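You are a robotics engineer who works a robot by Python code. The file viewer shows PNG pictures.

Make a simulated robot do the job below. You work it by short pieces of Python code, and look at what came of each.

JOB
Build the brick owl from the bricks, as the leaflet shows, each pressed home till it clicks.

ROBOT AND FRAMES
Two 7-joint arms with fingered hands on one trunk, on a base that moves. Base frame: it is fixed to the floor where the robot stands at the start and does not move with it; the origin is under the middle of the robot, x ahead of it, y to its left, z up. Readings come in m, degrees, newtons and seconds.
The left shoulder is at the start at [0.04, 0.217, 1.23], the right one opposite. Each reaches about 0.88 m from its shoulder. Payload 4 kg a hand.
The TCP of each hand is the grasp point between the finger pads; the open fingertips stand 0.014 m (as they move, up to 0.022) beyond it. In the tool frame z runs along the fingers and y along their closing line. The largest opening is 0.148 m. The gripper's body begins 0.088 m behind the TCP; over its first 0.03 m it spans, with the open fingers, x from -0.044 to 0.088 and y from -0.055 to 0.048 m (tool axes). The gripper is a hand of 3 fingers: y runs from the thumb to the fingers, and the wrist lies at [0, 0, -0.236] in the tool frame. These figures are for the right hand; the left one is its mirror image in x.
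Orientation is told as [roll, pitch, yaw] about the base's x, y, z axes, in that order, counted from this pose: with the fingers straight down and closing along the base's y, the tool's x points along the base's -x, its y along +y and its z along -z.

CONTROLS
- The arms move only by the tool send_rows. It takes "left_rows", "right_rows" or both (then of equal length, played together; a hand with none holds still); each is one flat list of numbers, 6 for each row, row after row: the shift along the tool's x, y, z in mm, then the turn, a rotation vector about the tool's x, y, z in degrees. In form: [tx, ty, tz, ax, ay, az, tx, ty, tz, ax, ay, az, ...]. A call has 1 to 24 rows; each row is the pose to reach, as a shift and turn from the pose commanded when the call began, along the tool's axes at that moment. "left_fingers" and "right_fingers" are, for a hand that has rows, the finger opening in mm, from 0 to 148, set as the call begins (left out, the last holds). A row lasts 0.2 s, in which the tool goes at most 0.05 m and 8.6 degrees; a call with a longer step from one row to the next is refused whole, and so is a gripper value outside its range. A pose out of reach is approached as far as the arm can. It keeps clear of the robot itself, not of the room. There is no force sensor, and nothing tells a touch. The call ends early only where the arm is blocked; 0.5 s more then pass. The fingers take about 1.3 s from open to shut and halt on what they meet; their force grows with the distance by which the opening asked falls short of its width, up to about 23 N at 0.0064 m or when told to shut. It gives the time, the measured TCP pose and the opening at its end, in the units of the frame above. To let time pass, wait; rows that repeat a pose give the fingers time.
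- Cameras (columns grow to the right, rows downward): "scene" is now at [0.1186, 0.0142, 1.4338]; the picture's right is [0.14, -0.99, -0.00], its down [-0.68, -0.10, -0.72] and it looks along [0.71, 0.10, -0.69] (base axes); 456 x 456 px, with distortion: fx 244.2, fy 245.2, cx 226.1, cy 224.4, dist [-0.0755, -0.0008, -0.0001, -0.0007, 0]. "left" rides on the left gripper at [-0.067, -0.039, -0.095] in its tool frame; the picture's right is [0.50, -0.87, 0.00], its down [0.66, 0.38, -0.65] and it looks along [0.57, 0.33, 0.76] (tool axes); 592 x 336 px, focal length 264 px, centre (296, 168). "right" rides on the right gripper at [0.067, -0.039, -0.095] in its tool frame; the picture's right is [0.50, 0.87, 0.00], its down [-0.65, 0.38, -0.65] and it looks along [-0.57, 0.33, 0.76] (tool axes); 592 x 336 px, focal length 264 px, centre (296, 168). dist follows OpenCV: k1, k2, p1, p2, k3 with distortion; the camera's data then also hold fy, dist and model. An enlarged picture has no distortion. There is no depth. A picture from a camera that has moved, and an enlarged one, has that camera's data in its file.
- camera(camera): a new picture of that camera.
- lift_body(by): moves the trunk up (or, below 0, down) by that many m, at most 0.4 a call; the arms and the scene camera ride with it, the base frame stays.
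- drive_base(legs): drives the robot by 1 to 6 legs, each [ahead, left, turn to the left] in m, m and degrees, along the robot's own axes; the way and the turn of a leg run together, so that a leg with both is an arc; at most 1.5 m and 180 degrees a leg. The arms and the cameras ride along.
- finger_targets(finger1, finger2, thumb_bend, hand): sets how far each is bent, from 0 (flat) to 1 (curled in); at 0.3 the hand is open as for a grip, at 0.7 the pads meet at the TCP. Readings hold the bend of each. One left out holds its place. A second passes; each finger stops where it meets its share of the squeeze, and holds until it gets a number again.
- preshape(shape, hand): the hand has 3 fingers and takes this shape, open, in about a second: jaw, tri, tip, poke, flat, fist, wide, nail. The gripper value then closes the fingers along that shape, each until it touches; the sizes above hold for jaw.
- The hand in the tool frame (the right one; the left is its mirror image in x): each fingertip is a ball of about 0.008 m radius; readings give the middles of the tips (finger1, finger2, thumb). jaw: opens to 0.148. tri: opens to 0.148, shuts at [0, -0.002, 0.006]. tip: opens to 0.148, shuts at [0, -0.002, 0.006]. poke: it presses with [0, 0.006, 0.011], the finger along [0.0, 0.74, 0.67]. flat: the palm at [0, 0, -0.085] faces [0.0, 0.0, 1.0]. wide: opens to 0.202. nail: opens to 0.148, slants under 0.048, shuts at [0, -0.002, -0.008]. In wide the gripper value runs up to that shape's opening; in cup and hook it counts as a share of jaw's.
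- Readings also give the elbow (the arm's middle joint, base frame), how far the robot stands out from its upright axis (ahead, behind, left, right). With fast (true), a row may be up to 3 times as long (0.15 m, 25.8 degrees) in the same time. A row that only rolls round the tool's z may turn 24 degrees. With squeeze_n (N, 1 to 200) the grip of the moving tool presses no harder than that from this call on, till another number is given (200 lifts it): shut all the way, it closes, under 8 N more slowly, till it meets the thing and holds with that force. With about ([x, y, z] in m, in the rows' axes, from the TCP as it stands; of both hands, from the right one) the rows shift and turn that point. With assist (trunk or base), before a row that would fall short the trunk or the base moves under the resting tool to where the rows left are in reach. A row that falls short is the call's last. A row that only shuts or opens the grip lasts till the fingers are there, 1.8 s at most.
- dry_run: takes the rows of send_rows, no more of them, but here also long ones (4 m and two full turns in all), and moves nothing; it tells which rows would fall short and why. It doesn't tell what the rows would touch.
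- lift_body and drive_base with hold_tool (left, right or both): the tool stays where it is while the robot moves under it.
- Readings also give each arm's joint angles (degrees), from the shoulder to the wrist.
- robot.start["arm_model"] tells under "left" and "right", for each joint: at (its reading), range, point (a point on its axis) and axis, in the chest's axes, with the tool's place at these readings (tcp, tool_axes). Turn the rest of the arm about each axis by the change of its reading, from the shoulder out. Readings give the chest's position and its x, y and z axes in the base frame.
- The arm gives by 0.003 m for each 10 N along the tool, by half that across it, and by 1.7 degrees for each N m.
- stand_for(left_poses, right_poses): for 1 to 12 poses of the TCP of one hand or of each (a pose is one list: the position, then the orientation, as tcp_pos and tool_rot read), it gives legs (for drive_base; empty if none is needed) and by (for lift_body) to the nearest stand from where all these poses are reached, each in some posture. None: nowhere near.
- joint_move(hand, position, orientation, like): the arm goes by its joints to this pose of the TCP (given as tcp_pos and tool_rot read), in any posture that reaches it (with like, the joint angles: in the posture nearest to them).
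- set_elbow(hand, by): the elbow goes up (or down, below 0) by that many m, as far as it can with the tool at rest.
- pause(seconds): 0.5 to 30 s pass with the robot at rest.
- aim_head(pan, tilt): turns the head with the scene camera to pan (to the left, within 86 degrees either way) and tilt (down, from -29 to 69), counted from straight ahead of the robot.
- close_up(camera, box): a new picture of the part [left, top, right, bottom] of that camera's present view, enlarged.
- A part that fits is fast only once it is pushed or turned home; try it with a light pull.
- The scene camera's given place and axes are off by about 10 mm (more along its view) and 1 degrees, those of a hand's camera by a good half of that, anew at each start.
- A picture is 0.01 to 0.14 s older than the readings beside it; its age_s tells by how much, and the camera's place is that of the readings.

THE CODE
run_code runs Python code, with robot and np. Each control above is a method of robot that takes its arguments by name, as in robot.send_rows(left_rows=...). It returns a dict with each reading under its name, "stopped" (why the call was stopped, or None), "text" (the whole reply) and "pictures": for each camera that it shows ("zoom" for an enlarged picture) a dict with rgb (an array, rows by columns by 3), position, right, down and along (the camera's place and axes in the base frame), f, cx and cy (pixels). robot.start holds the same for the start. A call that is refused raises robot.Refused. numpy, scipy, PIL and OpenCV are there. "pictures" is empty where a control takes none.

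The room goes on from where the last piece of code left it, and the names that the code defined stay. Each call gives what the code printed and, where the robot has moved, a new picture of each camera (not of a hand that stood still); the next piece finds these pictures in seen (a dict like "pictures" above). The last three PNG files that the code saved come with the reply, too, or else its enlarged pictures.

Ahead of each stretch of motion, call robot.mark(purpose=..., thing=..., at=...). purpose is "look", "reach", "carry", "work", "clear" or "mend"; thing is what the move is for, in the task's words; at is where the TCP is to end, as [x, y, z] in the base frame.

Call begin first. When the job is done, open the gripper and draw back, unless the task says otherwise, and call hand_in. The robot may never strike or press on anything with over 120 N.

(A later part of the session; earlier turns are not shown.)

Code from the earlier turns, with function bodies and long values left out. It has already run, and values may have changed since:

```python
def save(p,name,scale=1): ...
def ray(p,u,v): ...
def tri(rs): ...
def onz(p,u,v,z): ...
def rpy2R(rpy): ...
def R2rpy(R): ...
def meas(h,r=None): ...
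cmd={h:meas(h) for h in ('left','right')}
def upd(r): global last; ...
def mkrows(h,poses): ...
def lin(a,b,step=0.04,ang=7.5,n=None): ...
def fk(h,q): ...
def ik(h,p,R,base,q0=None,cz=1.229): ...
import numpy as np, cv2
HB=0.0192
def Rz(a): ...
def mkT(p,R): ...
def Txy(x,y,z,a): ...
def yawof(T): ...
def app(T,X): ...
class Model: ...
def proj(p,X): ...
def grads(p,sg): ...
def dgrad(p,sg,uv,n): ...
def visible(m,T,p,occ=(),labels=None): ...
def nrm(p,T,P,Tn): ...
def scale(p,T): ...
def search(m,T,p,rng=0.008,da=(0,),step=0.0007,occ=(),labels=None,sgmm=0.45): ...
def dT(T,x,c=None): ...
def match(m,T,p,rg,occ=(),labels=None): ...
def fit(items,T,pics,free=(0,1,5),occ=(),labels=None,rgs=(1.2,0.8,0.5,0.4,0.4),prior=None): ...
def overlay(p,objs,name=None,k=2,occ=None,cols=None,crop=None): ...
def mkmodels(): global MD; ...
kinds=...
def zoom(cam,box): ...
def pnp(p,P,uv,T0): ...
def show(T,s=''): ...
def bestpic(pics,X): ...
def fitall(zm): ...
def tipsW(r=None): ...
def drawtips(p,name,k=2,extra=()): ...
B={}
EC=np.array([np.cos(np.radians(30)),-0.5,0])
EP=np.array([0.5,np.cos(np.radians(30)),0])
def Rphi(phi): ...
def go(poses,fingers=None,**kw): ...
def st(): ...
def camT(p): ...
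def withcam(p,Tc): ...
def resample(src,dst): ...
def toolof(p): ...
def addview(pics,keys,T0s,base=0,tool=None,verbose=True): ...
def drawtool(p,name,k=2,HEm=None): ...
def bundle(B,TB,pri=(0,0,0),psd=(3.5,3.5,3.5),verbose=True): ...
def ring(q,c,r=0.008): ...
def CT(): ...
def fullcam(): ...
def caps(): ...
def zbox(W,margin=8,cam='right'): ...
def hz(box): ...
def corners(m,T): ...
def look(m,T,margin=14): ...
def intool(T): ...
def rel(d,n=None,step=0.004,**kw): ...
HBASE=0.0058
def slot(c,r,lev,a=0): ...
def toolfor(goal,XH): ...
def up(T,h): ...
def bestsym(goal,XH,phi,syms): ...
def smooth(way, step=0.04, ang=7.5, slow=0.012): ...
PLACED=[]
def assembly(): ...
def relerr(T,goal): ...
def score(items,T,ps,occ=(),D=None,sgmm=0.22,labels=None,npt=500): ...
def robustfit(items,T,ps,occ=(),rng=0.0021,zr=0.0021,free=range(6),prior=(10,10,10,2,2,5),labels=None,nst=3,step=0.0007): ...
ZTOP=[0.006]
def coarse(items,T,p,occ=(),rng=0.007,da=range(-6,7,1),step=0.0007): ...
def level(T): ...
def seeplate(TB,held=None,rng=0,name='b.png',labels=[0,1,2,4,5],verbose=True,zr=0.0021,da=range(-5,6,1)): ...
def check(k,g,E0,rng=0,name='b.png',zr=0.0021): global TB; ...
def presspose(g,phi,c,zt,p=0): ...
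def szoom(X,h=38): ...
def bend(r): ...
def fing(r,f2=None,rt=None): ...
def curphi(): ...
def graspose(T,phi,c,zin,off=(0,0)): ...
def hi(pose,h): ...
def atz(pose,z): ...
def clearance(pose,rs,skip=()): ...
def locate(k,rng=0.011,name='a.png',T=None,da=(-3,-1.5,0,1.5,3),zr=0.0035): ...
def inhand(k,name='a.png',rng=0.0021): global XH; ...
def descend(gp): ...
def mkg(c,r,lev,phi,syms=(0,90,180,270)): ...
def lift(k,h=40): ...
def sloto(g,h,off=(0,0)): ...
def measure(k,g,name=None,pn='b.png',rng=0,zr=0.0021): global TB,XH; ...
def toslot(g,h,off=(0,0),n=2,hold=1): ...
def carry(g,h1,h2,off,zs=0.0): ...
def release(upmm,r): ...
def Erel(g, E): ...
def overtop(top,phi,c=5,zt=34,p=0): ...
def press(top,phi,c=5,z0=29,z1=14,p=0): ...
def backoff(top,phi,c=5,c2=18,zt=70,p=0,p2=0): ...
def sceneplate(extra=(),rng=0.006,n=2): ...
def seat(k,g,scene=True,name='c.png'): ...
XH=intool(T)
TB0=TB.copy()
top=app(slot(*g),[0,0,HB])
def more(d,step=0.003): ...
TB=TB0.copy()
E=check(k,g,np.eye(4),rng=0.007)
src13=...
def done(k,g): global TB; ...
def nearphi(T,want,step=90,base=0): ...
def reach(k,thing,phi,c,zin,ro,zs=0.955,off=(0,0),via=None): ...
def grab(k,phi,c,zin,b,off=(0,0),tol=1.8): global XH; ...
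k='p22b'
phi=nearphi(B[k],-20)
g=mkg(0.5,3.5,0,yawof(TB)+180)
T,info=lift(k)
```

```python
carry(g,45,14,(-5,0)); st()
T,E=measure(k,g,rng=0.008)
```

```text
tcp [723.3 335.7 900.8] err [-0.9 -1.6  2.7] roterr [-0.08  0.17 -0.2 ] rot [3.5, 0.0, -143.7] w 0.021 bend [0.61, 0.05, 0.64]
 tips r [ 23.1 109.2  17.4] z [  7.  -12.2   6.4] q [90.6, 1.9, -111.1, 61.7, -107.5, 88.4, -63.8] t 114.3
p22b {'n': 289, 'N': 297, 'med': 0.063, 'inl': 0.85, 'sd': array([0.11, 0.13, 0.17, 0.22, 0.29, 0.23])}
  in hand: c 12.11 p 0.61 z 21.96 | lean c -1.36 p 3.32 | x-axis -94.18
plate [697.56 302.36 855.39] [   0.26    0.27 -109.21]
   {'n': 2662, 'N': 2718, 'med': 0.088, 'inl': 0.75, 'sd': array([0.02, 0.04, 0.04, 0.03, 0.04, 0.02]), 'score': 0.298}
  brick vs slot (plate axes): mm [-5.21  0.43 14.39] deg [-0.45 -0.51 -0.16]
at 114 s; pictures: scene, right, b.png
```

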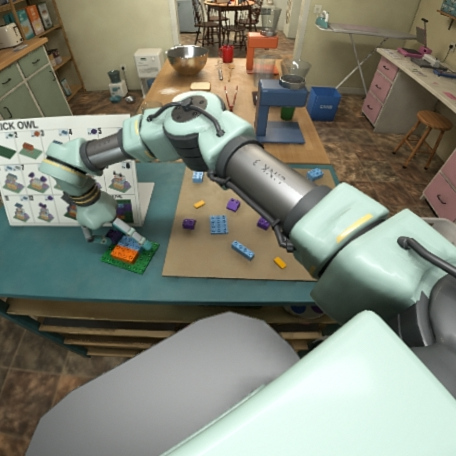

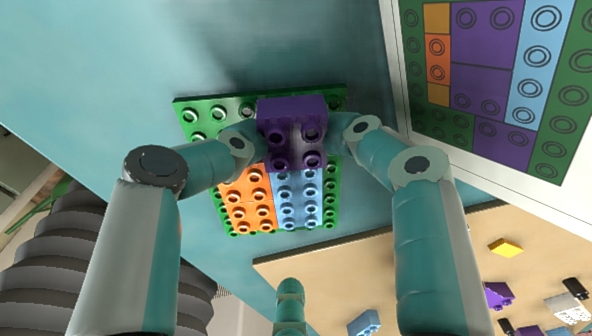

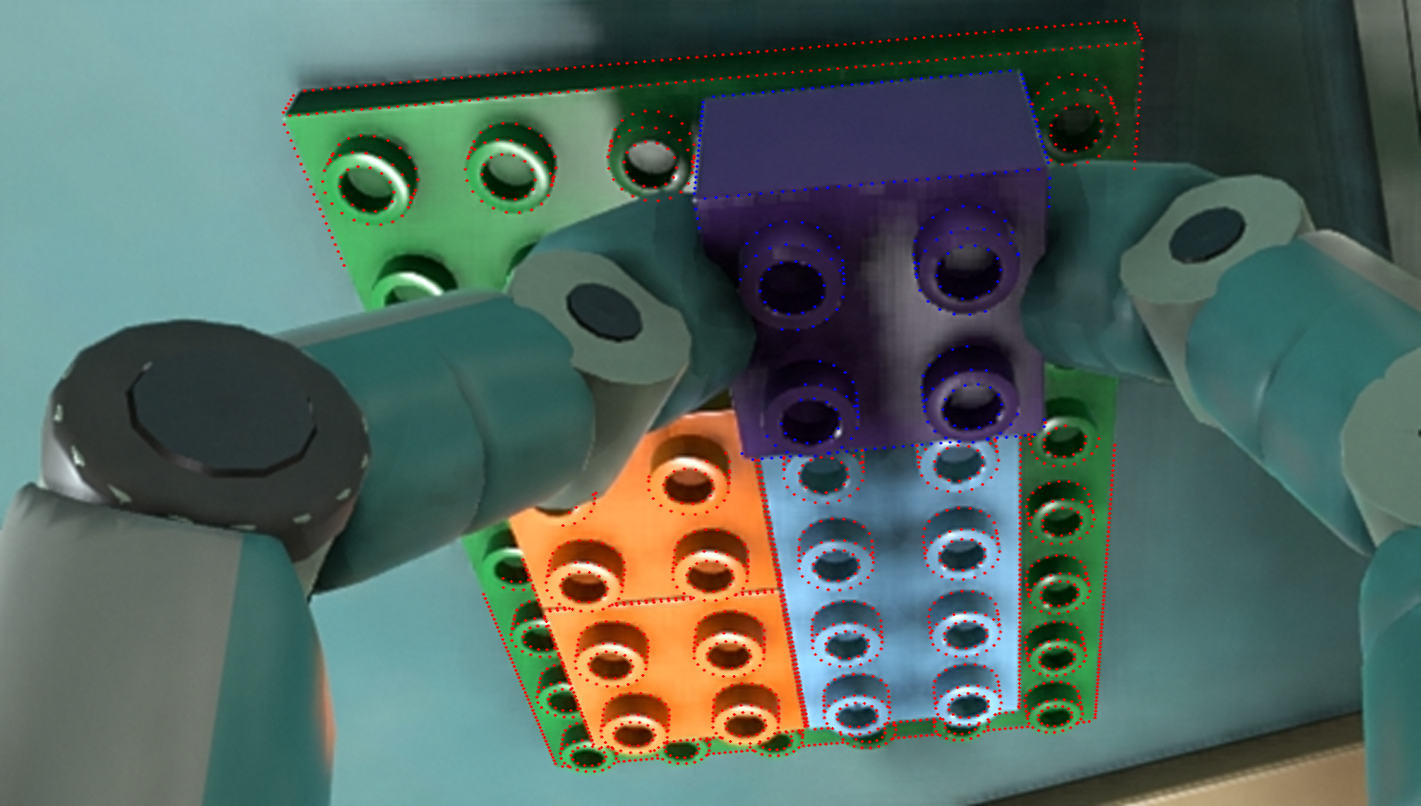

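```python
src14=r'''
def slidein(k,g,E,h=5.8,tol=1.2,lead=0.5):
    for i in range(3):
        e=E[:2,3]*1000; off=-np.clip(e,-1.5,1.5)/1.5*lead
        toslot(g,h,off,n=3 if i==0 else 2); T,E=measure(k,g,pn=None)
        if np.abs(E[:2,3]).max()*1000<tol: break
    return E
def setdown(k,g,thing,hs=(5.6,4.6,2.8,1,1)):
    global TB,TB0
    robot.mark(purpose='work',thing=thing,at=[float(x) for x in toolfor(slot(*g),XH)[0]])
    TB0=TB.copy(); go([toolfor(sloto(g,h),XH) for h in hs]); st()
    TB=up(TB,-(4-hs[-1])*0.7); T,E=measure(k,g); f=(TB0[2,3]-TB[2,3])/0.0003; print('force ~',round(f,1)); return E,f
def presshome(k,g,thing,f,ro,dphi,z1,c=4.6,p=0,toff=(0,0),c2=20,rc=8):
    global TB,TB0
    m=MD[kinds[k]]; TP=lambda: app(slot(*g[:3],0),[toff[0]*1e-3,toff[1]*1e-3,m.h])
    release(f*0.3+0.3,ro); TB=level(TB0); overtop(TP(),yawof(TB)+dphi,c=c,p=p)
    E=check(k,g,Txy(0,0,0.0035,0),rng=0.006,name='a.png'); TB=level(TB); TB0=TB.copy()
    assert np.abs(E[:2,3]).max()<0.0008 and E[2,3]<0.0052, 'not on its studs'
    fing(rc); phi=yawof(TB)+dphi; top=TP()
    press(top,phi,c=c,z1=z1,p=p); st()
    robot.mark(purpose='clear',thing=thing,at=[float(x) for x in presspose(top,phi,c2,70)[0]])
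    backoff(top,phi,c=c,c2=c2,p=p)
    E=check(k,g,np.eye(4),rng=0.007); return seat(k,g)
'''
exec(src14)
E=slidein(k,g,E)
E,f=setdown(k,g,'purple 2x2 brick')
```

```text
p22b {'n': 299, 'N': 304, 'med': 0.063, 'inl': 0.87, 'sd': array([0.1 , 0.11, 0.17, 0.22, 0.28, 0.22])}
  in hand: c 12.25 p 0.61 z 21.63 | lean c -1.20 p 3.27 | x-axis -94.32
plate [697.85 301.98 855.84] [   0.06    0.21 -109.04]
   {'n': 2652, 'N': 2731, 'med': 0.088, 'inl': 0.72, 'sd': array([0.02, 0.04, 0.03, 0.03, 0.04, 0.02]), 'score': 0.294}
  brick vs slot (plate axes): mm [ 0.11 -0.42  5.79] deg [ 0.24 -0.1  -0.03]
tcp [722.2 330.7 887.4] err [-0.  -1.2  2.8] roterr [-0.09  0.06 -0.3 ] rot [3.4, 0.7, -143.6] w 0.021 bend [0.61, 0.05, 0.64]
 tips r [ 23.1 109.2  17.4] z [  7.  -12.2   6.4] q [89.6, 2.8, -111.3, 63.7, -108.7, 86.6, -61.5] t 116.4
p22b {'n': 307, 'N': 317, 'med': 0.056, 'inl': 0.81, 'sd': array([0.1 , 0.11, 0.17, 0.23, 0.28, 0.21])}
  in hand: c 12.12 p 0.76 z 21.32 | lean c -0.68 p 3.58 | x-axis -94.25
plate [698.03 301.75 853.63] [   0.25    0.39 -109.02]
   {'n': 2708, 'N': 2802, 'med': 0.087, 'inl': 0.72, 'sd': array([0.02, 0.04, 0.03, 0.03, 0.03, 0.02]), 'score': 0.293}
  brick vs slot (plate axes): mm [-0.05 -0.07  3.32] deg [-0.54 -0.68 -0.09]
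force ~ 7.3
at 116 s; pictures: scene, right, b.png
```

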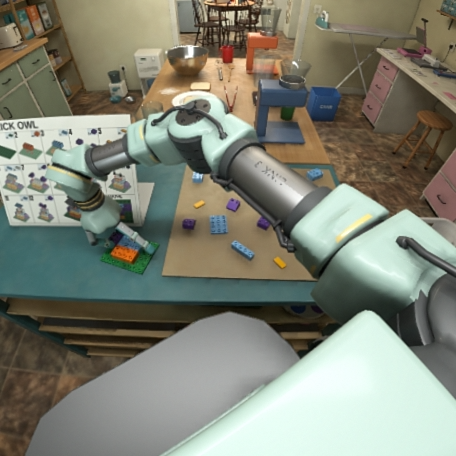

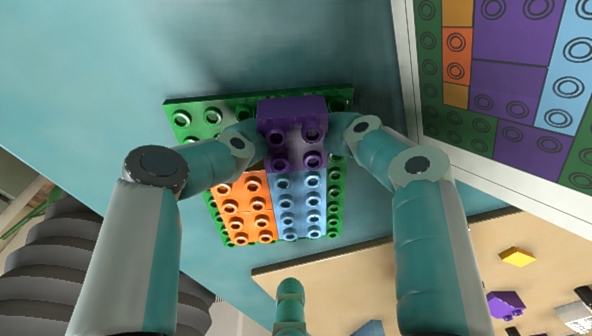

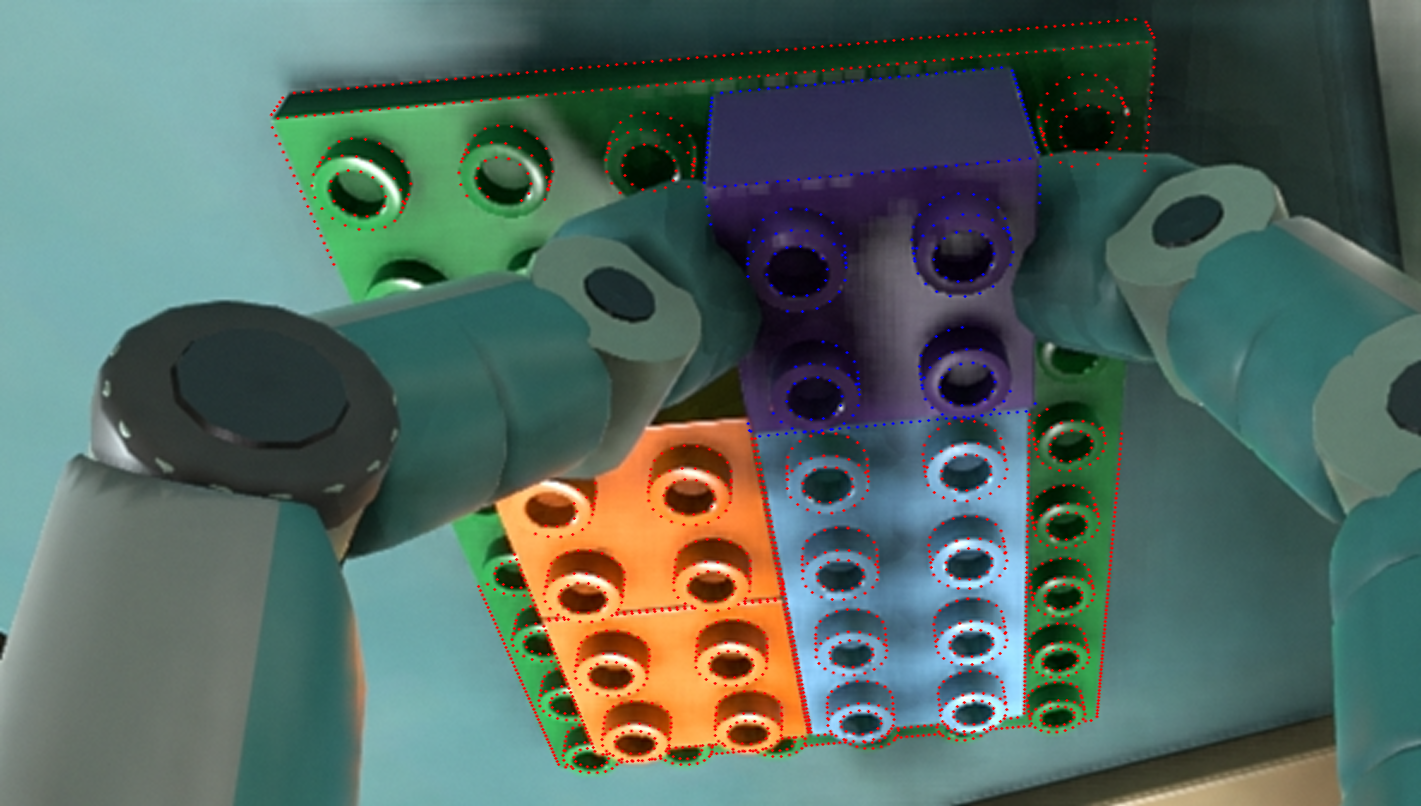

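```python
z,cz=presshome(k,g,'purple 2x2 brick',f,32,180,10)
```

```text
plate [696.77 303.23 856.71] [   0.06    0.05 -109.19]
   {'n': 2948, 'N': 3010, 'med': 0.084, 'inl': 0.78, 'sd': array([0.02, 0.04, 0.04, 0.03, 0.04, 0.02]), 'score': 0.305}
p22b {'n': 387, 'N': 399, 'med': 0.062, 'inl': 0.84, 'sd': array([0.11, 0.11, 0.19, 0.2 , 0.29, 0.16]), 'score': 0.264}
  brick vs slot: mm [-0.1   0.31  2.39] deg [0.16 0.01 0.06]
tcp [727.9 338.  902.6] err [ 1.8 -1.  10.9] roterr [ 0.31 -0.66 -0.11] rot [0.2, 0.7, -139.3] w 0.0001 bend [0.71, 0.05, 0.71]
 tips r [  7.8 109.2   6.3] z [  3.8 -12.2   4.6] q [90.1, 3.4, -109.6, 61.5, -106.0, 85.9, -69.0] t 122.6
plate [695.68 303.98 855.35] [  -0.14    0.02 -108.95]
   {'n': 2050, 'N': 2150, 'med': 0.089, 'inl': 0.74, 'sd': array([0.03, 0.03, 0.06, 0.04, 0.06, 0.03]), 'score': 0.308}
p22b {'n': 390, 'N': 399, 'med': 0.069, 'inl': 0.82, 'sd': array([0.11, 0.1 , 0.25, 0.22, 0.3 , 0.15]), 'score': 0.277}
  brick vs slot: mm [-0.17  0.25 -0.88] deg [-0.26  0.17  0.05]
scene plate 0.121 0.58 [-0.004   0.0019  0.0179]
  seat hand z -0.61 corners [-0.49 -0.85 -0.37 -0.73] n 396 med 0.086
  seat scene z 0.01 corners [ 0.07  0.    0.02 -0.05] n 705 med 0.174
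  seat both z -0.08 corners [-0.1  -0.12 -0.04 -0.06] n 1101 med 0.137
at 124 s; pictures: scene, right, a.png, b.png, c.png
```

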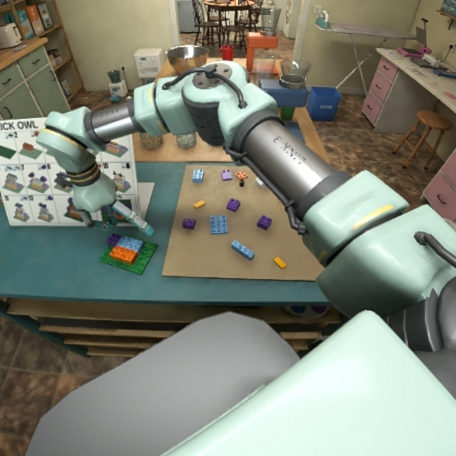

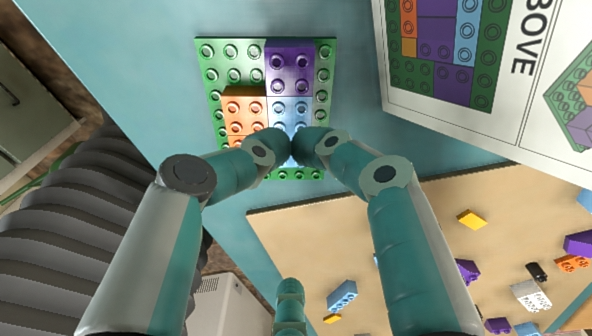

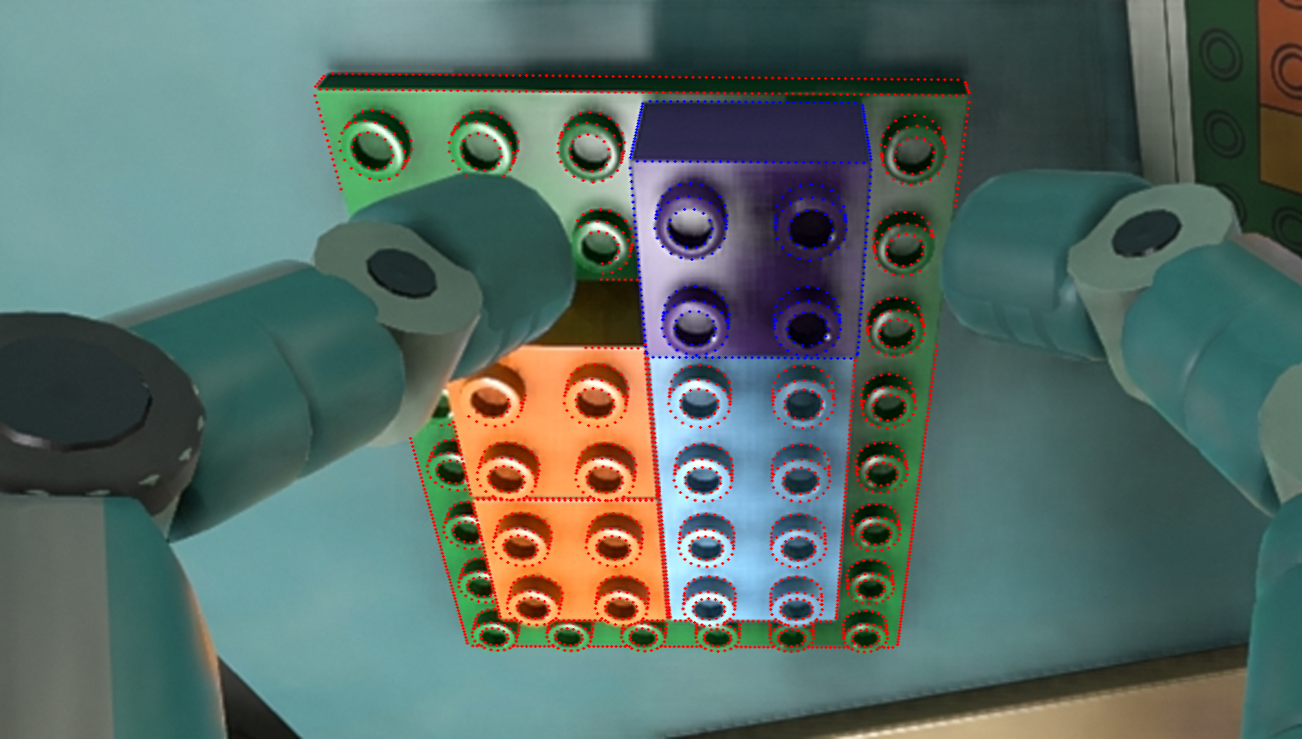

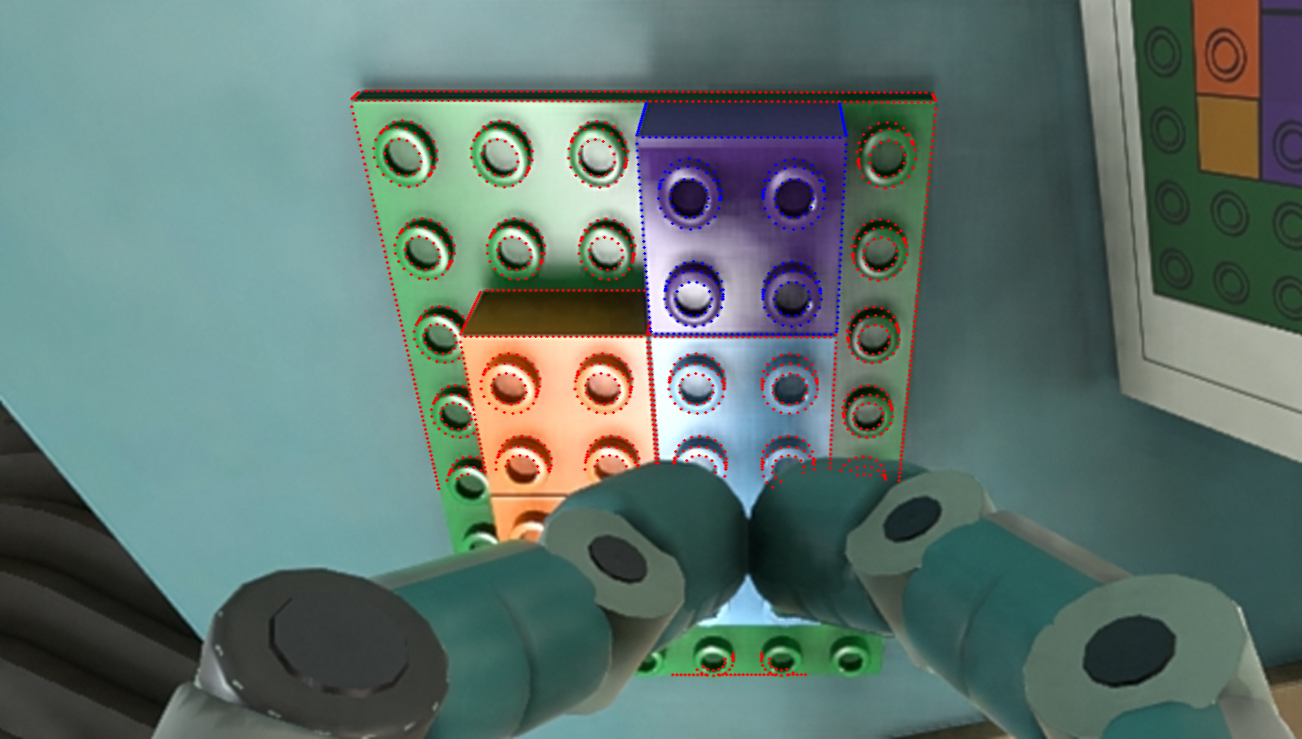

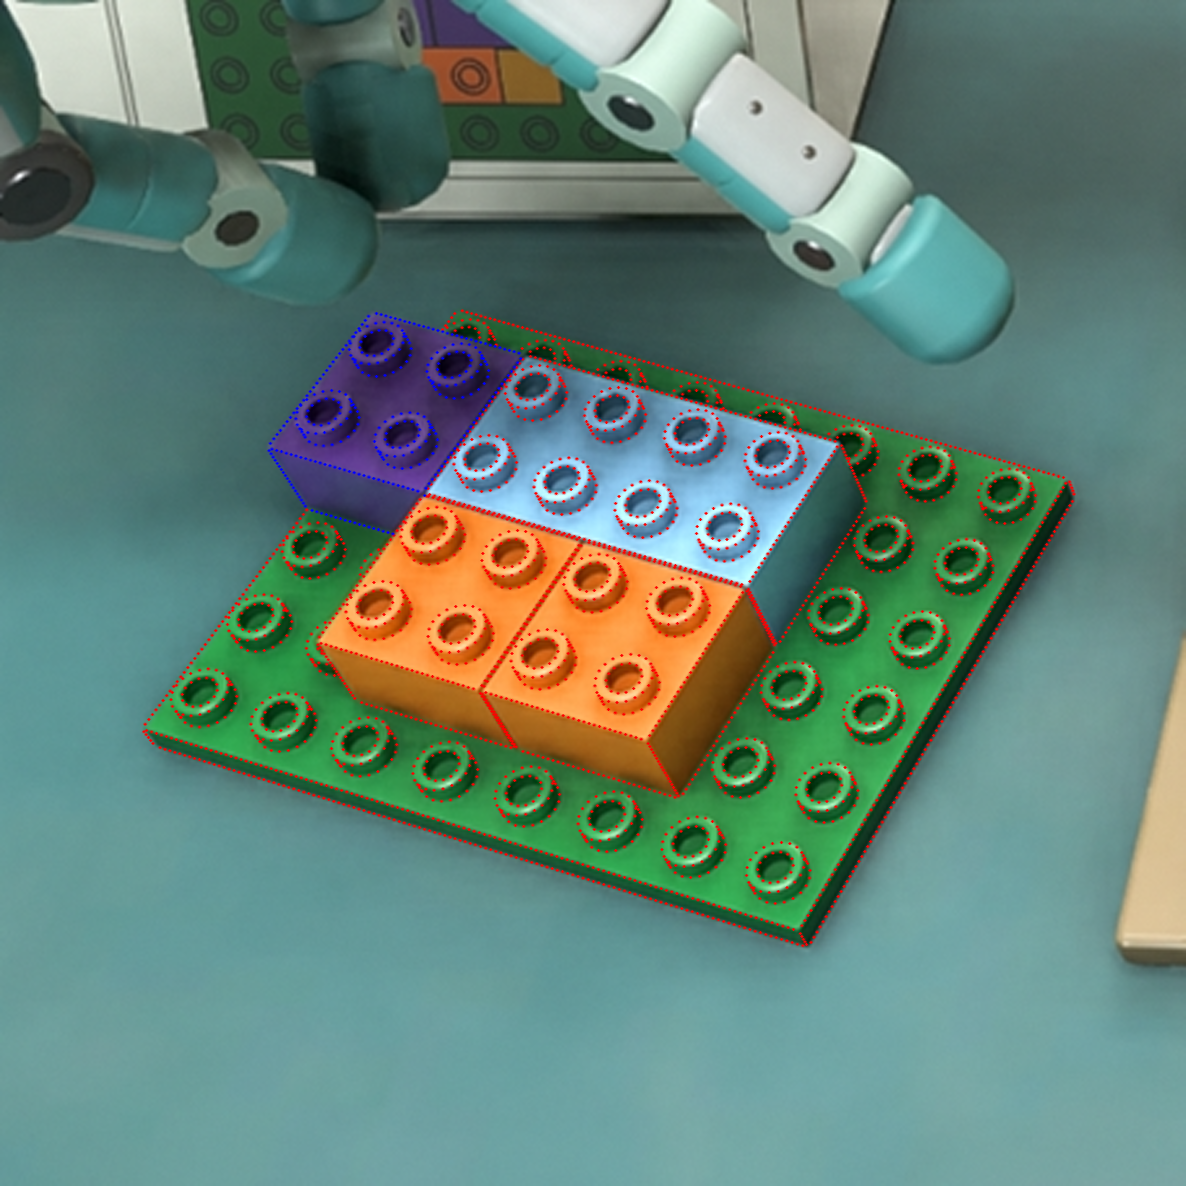

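```python
done(k,g)
k='p22a'; phi=nearphi(B[k],-34)
info=reach(k,'second purple 2x2 brick',phi,11.8,23.4,34)
assert info['inl']>0.6
phi=nearphi(B[k],-34); T,info=grab(k,phi,11.8,23.4,0.64)
g=mkg(6.5,3.5,0,yawof(TB)); print(g)
robot.mark(purpose='carry',thing='second purple 2x2 brick',at=[float(x) for x in toolfor(slot(*g),XH)[0]])
assert info['inl']>0.5
T,info=lift(k)
assert info['inl']>0.5
carry(g,45,14,(5,0)); st()
T,E=measure(k,g,rng=0.008)
```

```text
phi -33.6 [(86.1, 'tile2'), (-0.8, 'b14'), (40.8, 'slopeC')]
tcp [771.9 -63.8 930.9] err [ 0.2 -1.   2.6] roterr [ 0.13 -0.05 -0.1 ] rot [-0.1, -0.1, 116.3] w 0.0467 bend [0.55, 0.05, 0.55]
 tips r [ 35.5 109.2  35.5] z [  5.7 -12.2   5.3] q [92.6, 67.9, -105.2, 112.8, -121.9, 92.7, 21.0] t 130.3
p22a [780.73 -68.04 862.71] [ 0.  0. 56.]
   {'n': 376, 'N': 399, 'med': 0.072, 'inl': 0.71, 'sd': array([0.09, 0.07, 0.22, 0.14]), 'score': 0.26}
  in hand: c 10.43 p -0.69 z 65.61 | lean c 0.00 p 0.00 | x-axis -89.59
tcp [770.  -62.  888.4] err [-1.  -0.6  2.3] roterr [0.18 0.09 0.  ] rot [0.0, -0.2, 116.0] w 0.0467 bend [0.55, 0.05, 0.55]
 tips r [ 35.5 109.2  35.5] z [  5.7 -12.2   5.3] q [86.4, 66.6, -105.4, 110.8, -123.4, 86.5, 24.3] t 131.9
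p22a [781.01 -67.4  863.97] [ 0.    0.   55.98]
   {'n': 385, 'N': 398, 'med': 0.08, 'inl': 0.8, 'sd': array([0.08, 0.06, 0.15, 0.14]), 'score': 0.205}
  in hand: c 11.67 p -0.69 z 22.14 | lean c 0.00 p 0.00 | x-axis -89.98
tcp [770.  -62.4 888.7] err [-1.  -1.   2.6] roterr [0.09 0.04 0.  ] rot [0.0, -0.1, 116.0] w 0.0288 bend [0.62, 0.0, 0.62]
 tips r [ 21.8 112.4  26.9] z [  8.  -13.3   8.3] q [86.5, 66.6, -105.5, 110.8, -123.5, 86.6, 24.3] t 133.6
p22a {'n': 345, 'N': 358, 'med': 0.081, 'inl': 0.73, 'sd': array([0.13, 0.1 , 0.17, 0.25, 0.25, 0.17])}
  in hand: c 8.42 p -2.56 z 22.10 | lean c -0.54 p -0.97 | x-axis -81.66
(6.5, 3.5, 0, 90)
tcp [769.1 -62.3 927.3] err [-1.9 -0.9  1.2] roterr [ 0.13 -0.05  0.  ] rot [-0.1, -0.1, 116.0] w 0.0275 bend [0.57, 0.05, 0.63]
 tips r [ 29.1 109.3  16.2] z [  8.6 -11.2   3.5] q [92.5, 67.6, -106.0, 112.8, -121.8, 91.6, 22.3] t 135.2
p22a {'n': 125, 'N': 254, 'med': 0.113, 'inl': 0.3, 'sd': array([0.59, 0.33, 0.66, 0.74, 0.69, 0.35])}
  in hand: c 3.44 p -5.52 z 25.58 | lean c 0.24 p -2.14 | x-axis -78.52
Traceback (most recent call last):
  File "code67", line 11, in <module>
    assert info['inl']>0.5
           ^^^^^^^^^^^^^^^
AssertionError
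at 135 s; pictures: scene, right, b.png, a.png
```

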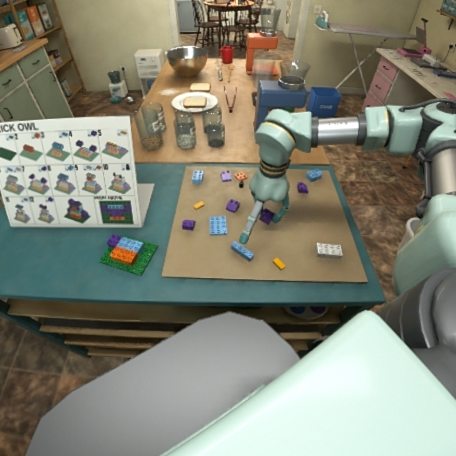

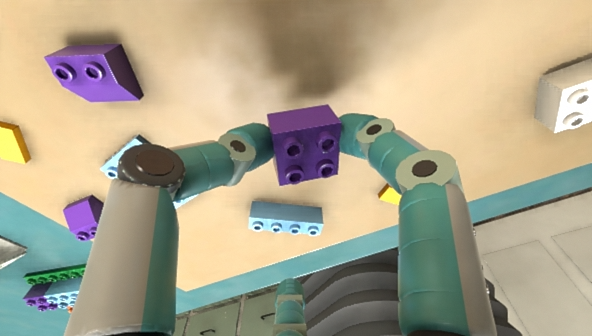

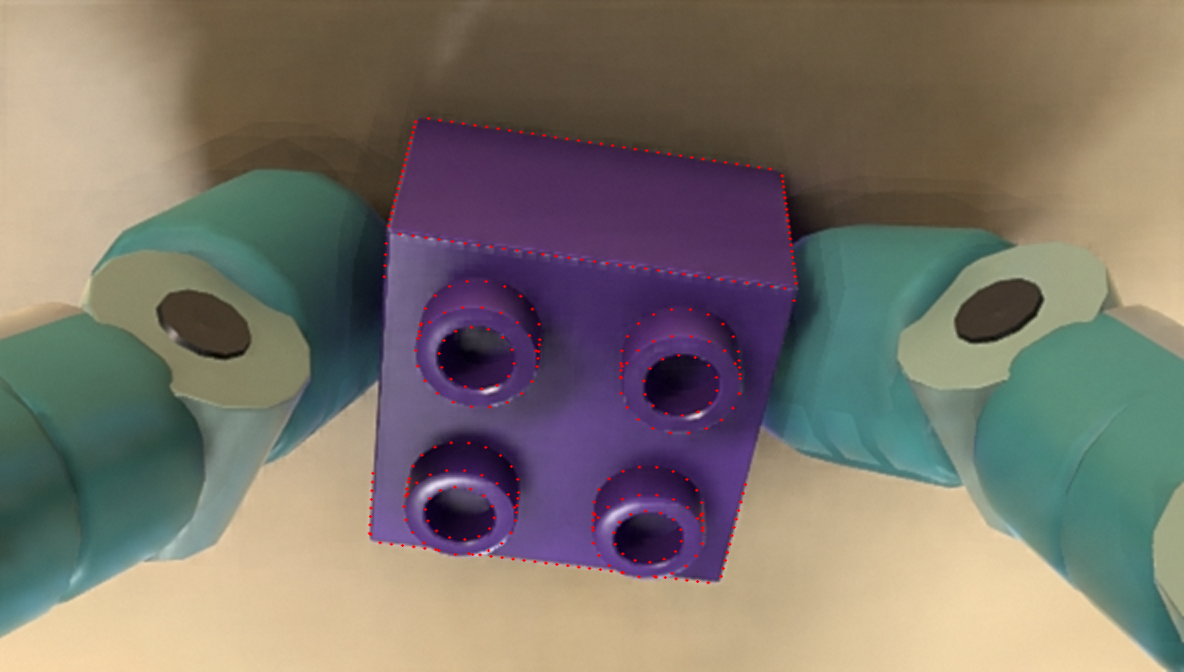

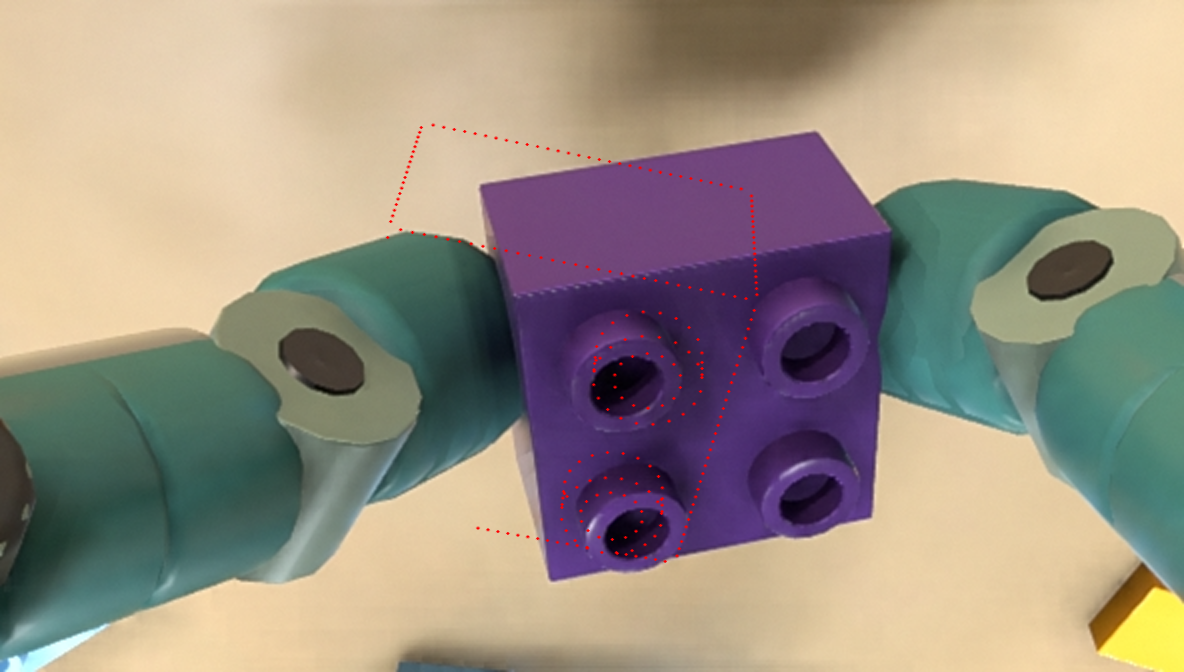

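```python
m=MD['b22']; p=look(m,CT()@np.linalg.inv(CT())@T,18)
# same box as the last overlay
Tprev=T.copy(); save(p,'b.png',2)
from scipy.ndimage import gaussian_filter
best=None
T0=CT()@np.linalg.inv(mkT(*graspose(B[k],phi,10,22)))@B[k]
ec=CT()[:3,:3]@EC; ep=CT()[:3,:3]@EP
p=hz([240,80,370,200])
for a in (-8,0,8):
  for b in (-16,-8,0,8,16):
    T1=dT(T0,np.r_[ep*5,ec*a+ep*b],c=app(T0,[0,0,0.012]))
    T1=coarse([(m,np.eye(4))],T1,p,rng=0.007,step=0.001,da=range(-16,17,4))
    T1,info=fit(m,T1,[p],free=range(6),rgs=(2,2,1.5,1.2,1,.8,.5)); s=score([(m,np.eye(4))],T1,[p])[0]
    if best is None or s>best[0]: best=(s,T1,info)
print(best[0],best[2]); XH=intool(best[1]); overlay(p,[(m,best[1])],'a.png',k=2)
old=B['b14'].copy(); locate('b14',name='b.png',da=range(-8,9,2)); show(old,'before')
```

```text
0.2491194875550464 {'n': 351, 'N': 363, 'med': 0.075, 'inl': 0.75, 'sd': array([0.11, 0.08, 0.16, 0.22, 0.2 , 0.15])}
  in hand: c 5.92 p 4.31 z 20.33 | lean c 0.70 p 12.95 | x-axis -93.49
b14 [688.81   0.1  863.92] [ 0.    0.   48.23]
   {'n': 421, 'N': 436, 'med': 0.106, 'inl': 0.62, 'sd': array([0.17, 0.12, 0.16, 0.14]), 'score': 0.267}
before [688.02  -0.07 864.92] [ 0.    0.   48.18]
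at 135 s; pictures: a.png, b.png
```

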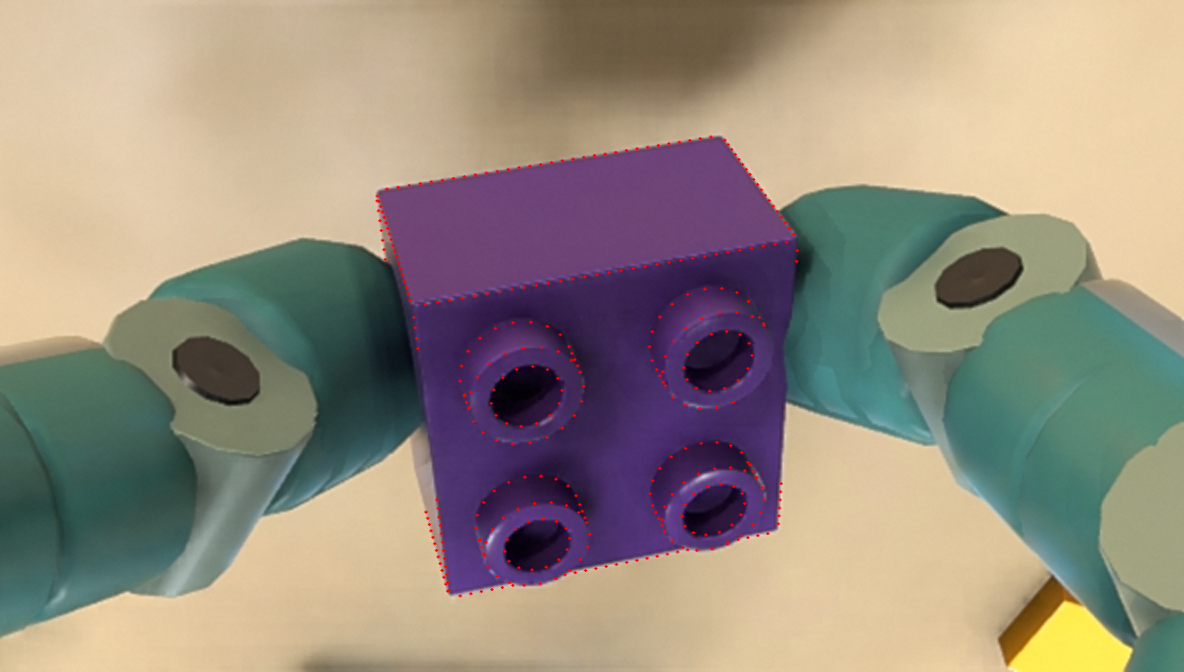

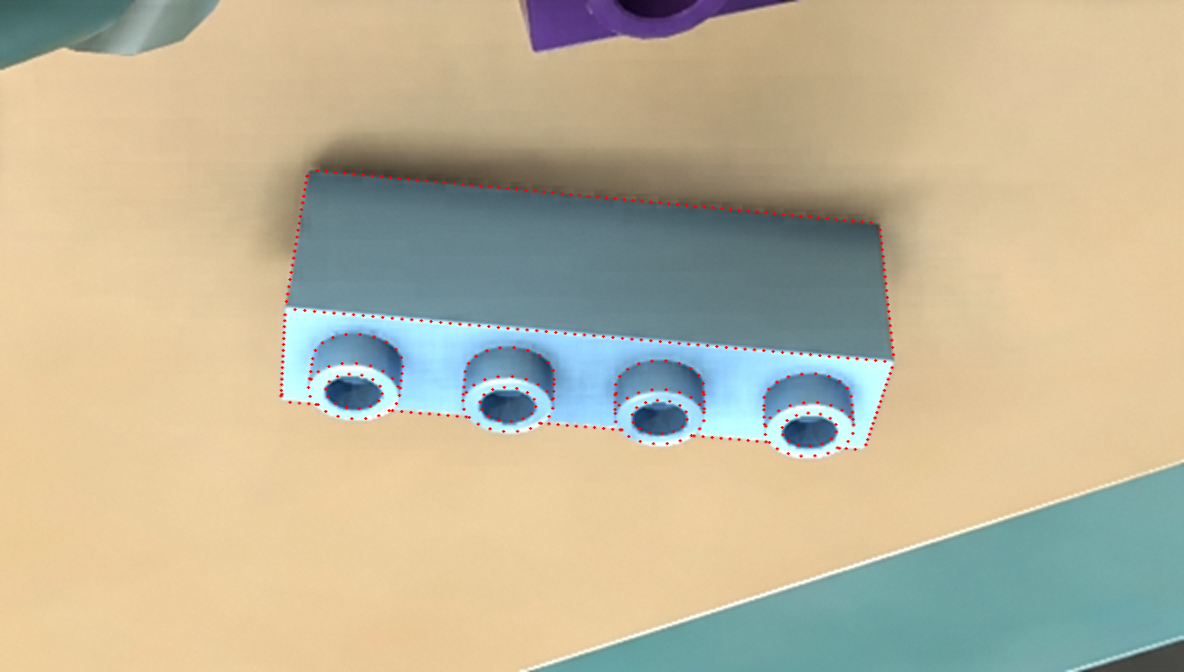

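```python
Tn=Txy(0.795,-0.115,0.8635,56); gp=graspose(Tn,-34,7,24.8); print(clearance(gp,[(34,6),(109,-12),(34,6)],skip=[k]))
robot.mark(purpose='mend',thing='second purple 2x2 brick',at=[float(x) for x in gp[0]])
ps=smooth([cmd['right'],hi(gp,15),gp],slow=0.006); go(ps+[ps[-1]]); st()
fing(36); st()
B[k]=Tn; T,info=locate(k,da=range(-15,16,3)); intool(T)
```

```text
[(80.8, 'w24b'), (20.5, 'b14'), (48.5, 'blk2')]
tcp [ 788.8 -113.1  890.3] err [-0.4 -2.   2. ] roterr [ 0.09  0.04 -0.  ] rot [0.0, -0.1, 116.0] w 0.0275 bend [0.57, 0.05, 0.63]
 tips r [ 29.1 109.3  16.2] z [  8.6 -11.2   3.5] q [87.7, 72.2, -107.0, 107.3, -121.3, 85.2, 15.4] t 136.8
tcp [ 789.  -113.   890.4] err [-0.2 -1.9  2.1] roterr [ 0.09  0.04 -0.  ] rot [0.0, -0.1, 116.0] w 0.0501 bend [0.54, 0.05, 0.54]
 tips r [ 37.1 109.3  37.1] z [  5.4 -11.2   5.5] q [87.8, 72.2, -107.0, 107.3, -121.3, 85.2, 15.5] t 138.1
p22a [ 792.99 -119.14  863.77] [ 0.    0.   57.15]
   {'n': 379, 'N': 398, 'med': 0.077, 'inl': 0.75, 'sd': array([0.09, 0.06, 0.16, 0.14]), 'score': 0.223}
  in hand: c 7.64 p 4.56 z 24.53 | lean c 0.00 p 0.00 | x-axis -91.15
at 138 s; pictures: scene, right, a.png
```

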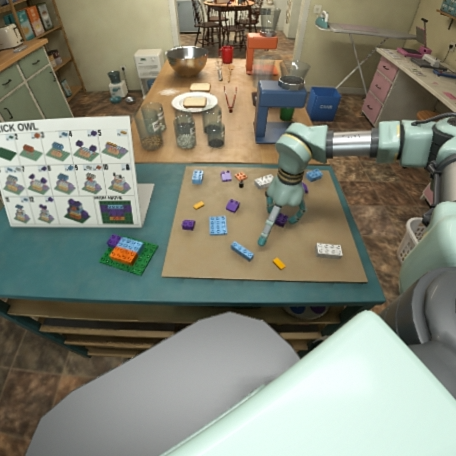

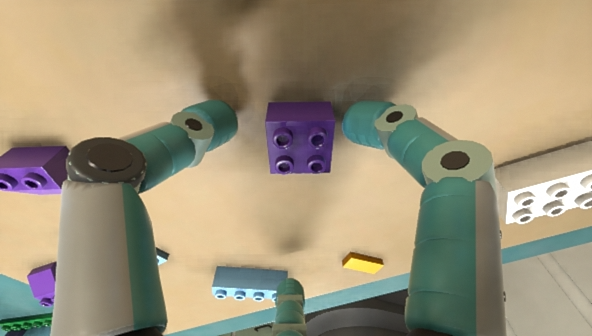

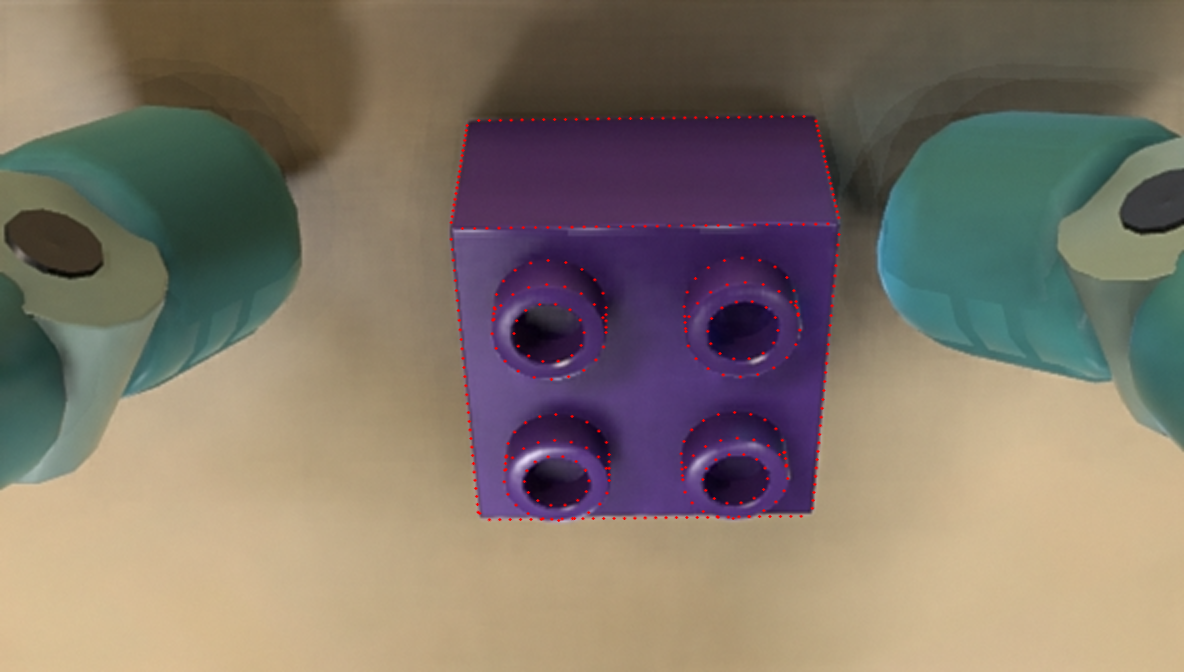

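```python
phi=nearphi(B[k],-34); gp=graspose(B[k],phi,12.8,23.3); print(clearance(gp,[(34,6),(109,-12),(34,6)],skip=[k]))
go(lin(cmd['right'],gp,n=2)+[gp]); T,info=locate(k,rng=0,name=None); XH=intool(T)
upd(robot.finger_targets(finger1=0.64,thumb_bend=0.64,hand='right')); st(); T,info=inhand(k,name='b.png')
g=mkg(6.5,3.5,0,yawof(TB)); print(g)
robot.mark(purpose='carry',thing='second purple 2x2 brick',at=[float(x) for x in toolfor(slot(*g),XH)[0]])
assert info['inl']>0.5
T,info=lift(k)
```

```text
[(74.9, 'w24b'), (17.1, 'b14'), (53.8, 'blk2')]
p22a [ 792.66 -119.91  863.88] [ 0.    0.   57.24]
   {'n': 390, 'N': 397, 'med': 0.084, 'inl': 0.77, 'sd': array([0.08, 0.06, 0.15, 0.14]), 'score': 0.203}
  in hand: c 12.94 p 0.83 z 23.19 | lean c 0.00 p 0.00 | x-axis -90.09
tcp [ 782.4 -112.2  890.5] err [ 0.2 -0.   3.4] roterr [ 0.    0.   -0.25] rot [0.0, 0.0, 116.9] w 0.0271 bend [0.57, 0.05, 0.65]
 tips r [ 30.7 109.3  15.8] z [  9.1 -11.2   4.8] q [87.7, 72.7, -107.1, 108.7, -121.9, 85.3, 15.5] t 140.3
p22a {'n': 190, 'N': 332, 'med': 0.102, 'inl': 0.36, 'sd': array([0.2 , 0.16, 0.28, 0.37, 0.33, 0.27])}
  in hand: c 7.77 p 1.15 z 21.63 | lean c 0.06 p 2.20 | x-axis -83.65
(6.5, 3.5, 0, 90)
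Traceback (most recent call last):
  File "code70", line 7, in <module>
    assert info['inl']>0.5
           ^^^^^^^^^^^^^^^
AssertionError
at 140 s; pictures: scene, right, b.png
```

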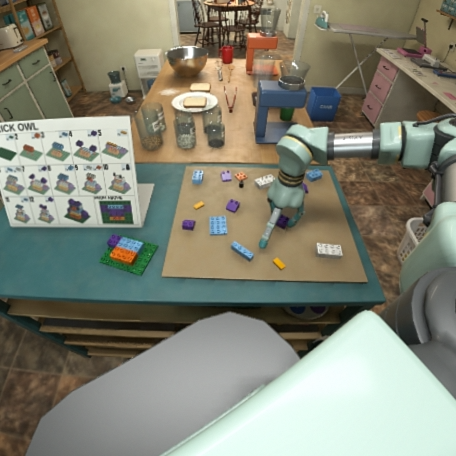

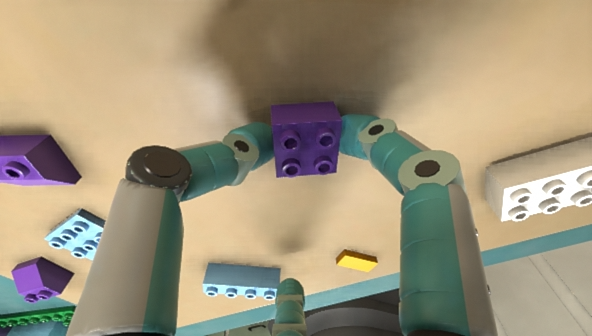

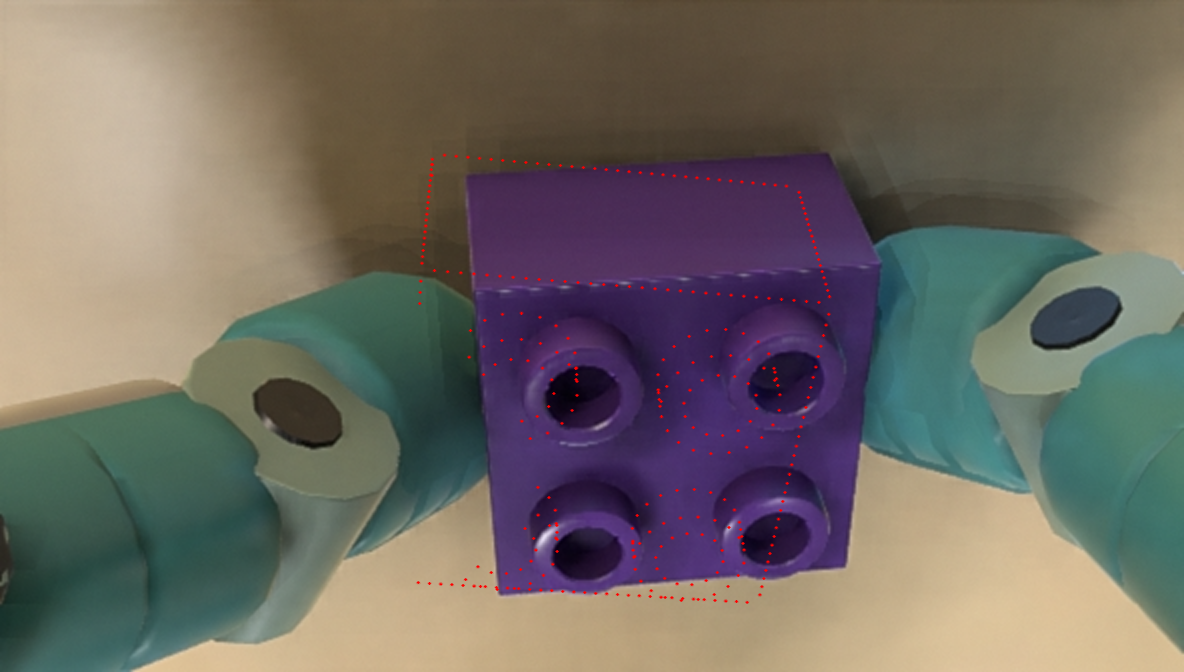

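```python
robot.mark(purpose='mend',thing='second purple 2x2 brick',at=[float(x) for x in gp[0]])
fing(34); st()
T,info=locate(k,da=range(-15,16,3)); intool(T)
phi=nearphi(B[k],-34); gp=graspose(B[k],phi,12.8,25.2)
go(lin(cmd['right'],gp,n=2)+[gp]); T,info=locate(k,rng=0,name=None); XH=intool(T)
```

```text
tcp [ 782.1 -111.9  888.4] err [-0.1  0.3  1.3] roterr [ 0.09  0.05 -0.25] rot [0.0, -0.1, 116.9] w 0.0471 bend [0.55, 0.05, 0.55]
 tips r [ 35.1 109.3  35.8] z [  6.6 -11.2   6.4] q [87.5, 72.7, -107.1, 108.7, -121.9, 85.1, 15.5] t 141.4
p22a [ 787.11 -121.67  864.02] [ 0.   0.  54.8]
   {'n': 362, 'N': 383, 'med': 0.075, 'inl': 0.8, 'sd': array([0.09, 0.06, 0.16, 0.14]), 'score': 0.224}
  in hand: c 9.24 p 5.32 z 23.05 | lean c 0.00 p 0.00 | x-axis -87.65
p22a [ 787.08 -121.73  863.78] [ 0.   0.  54.7]
   {'n': 387, 'N': 398, 'med': 0.073, 'inl': 0.77, 'sd': array([0.08, 0.06, 0.16, 0.14]), 'score': 0.209}
  in hand: c 12.81 p 0.07 z 25.44 | lean c 0.00 p 0.00 | x-axis -89.90
at 142 s; pictures: scene, right, a.png
```

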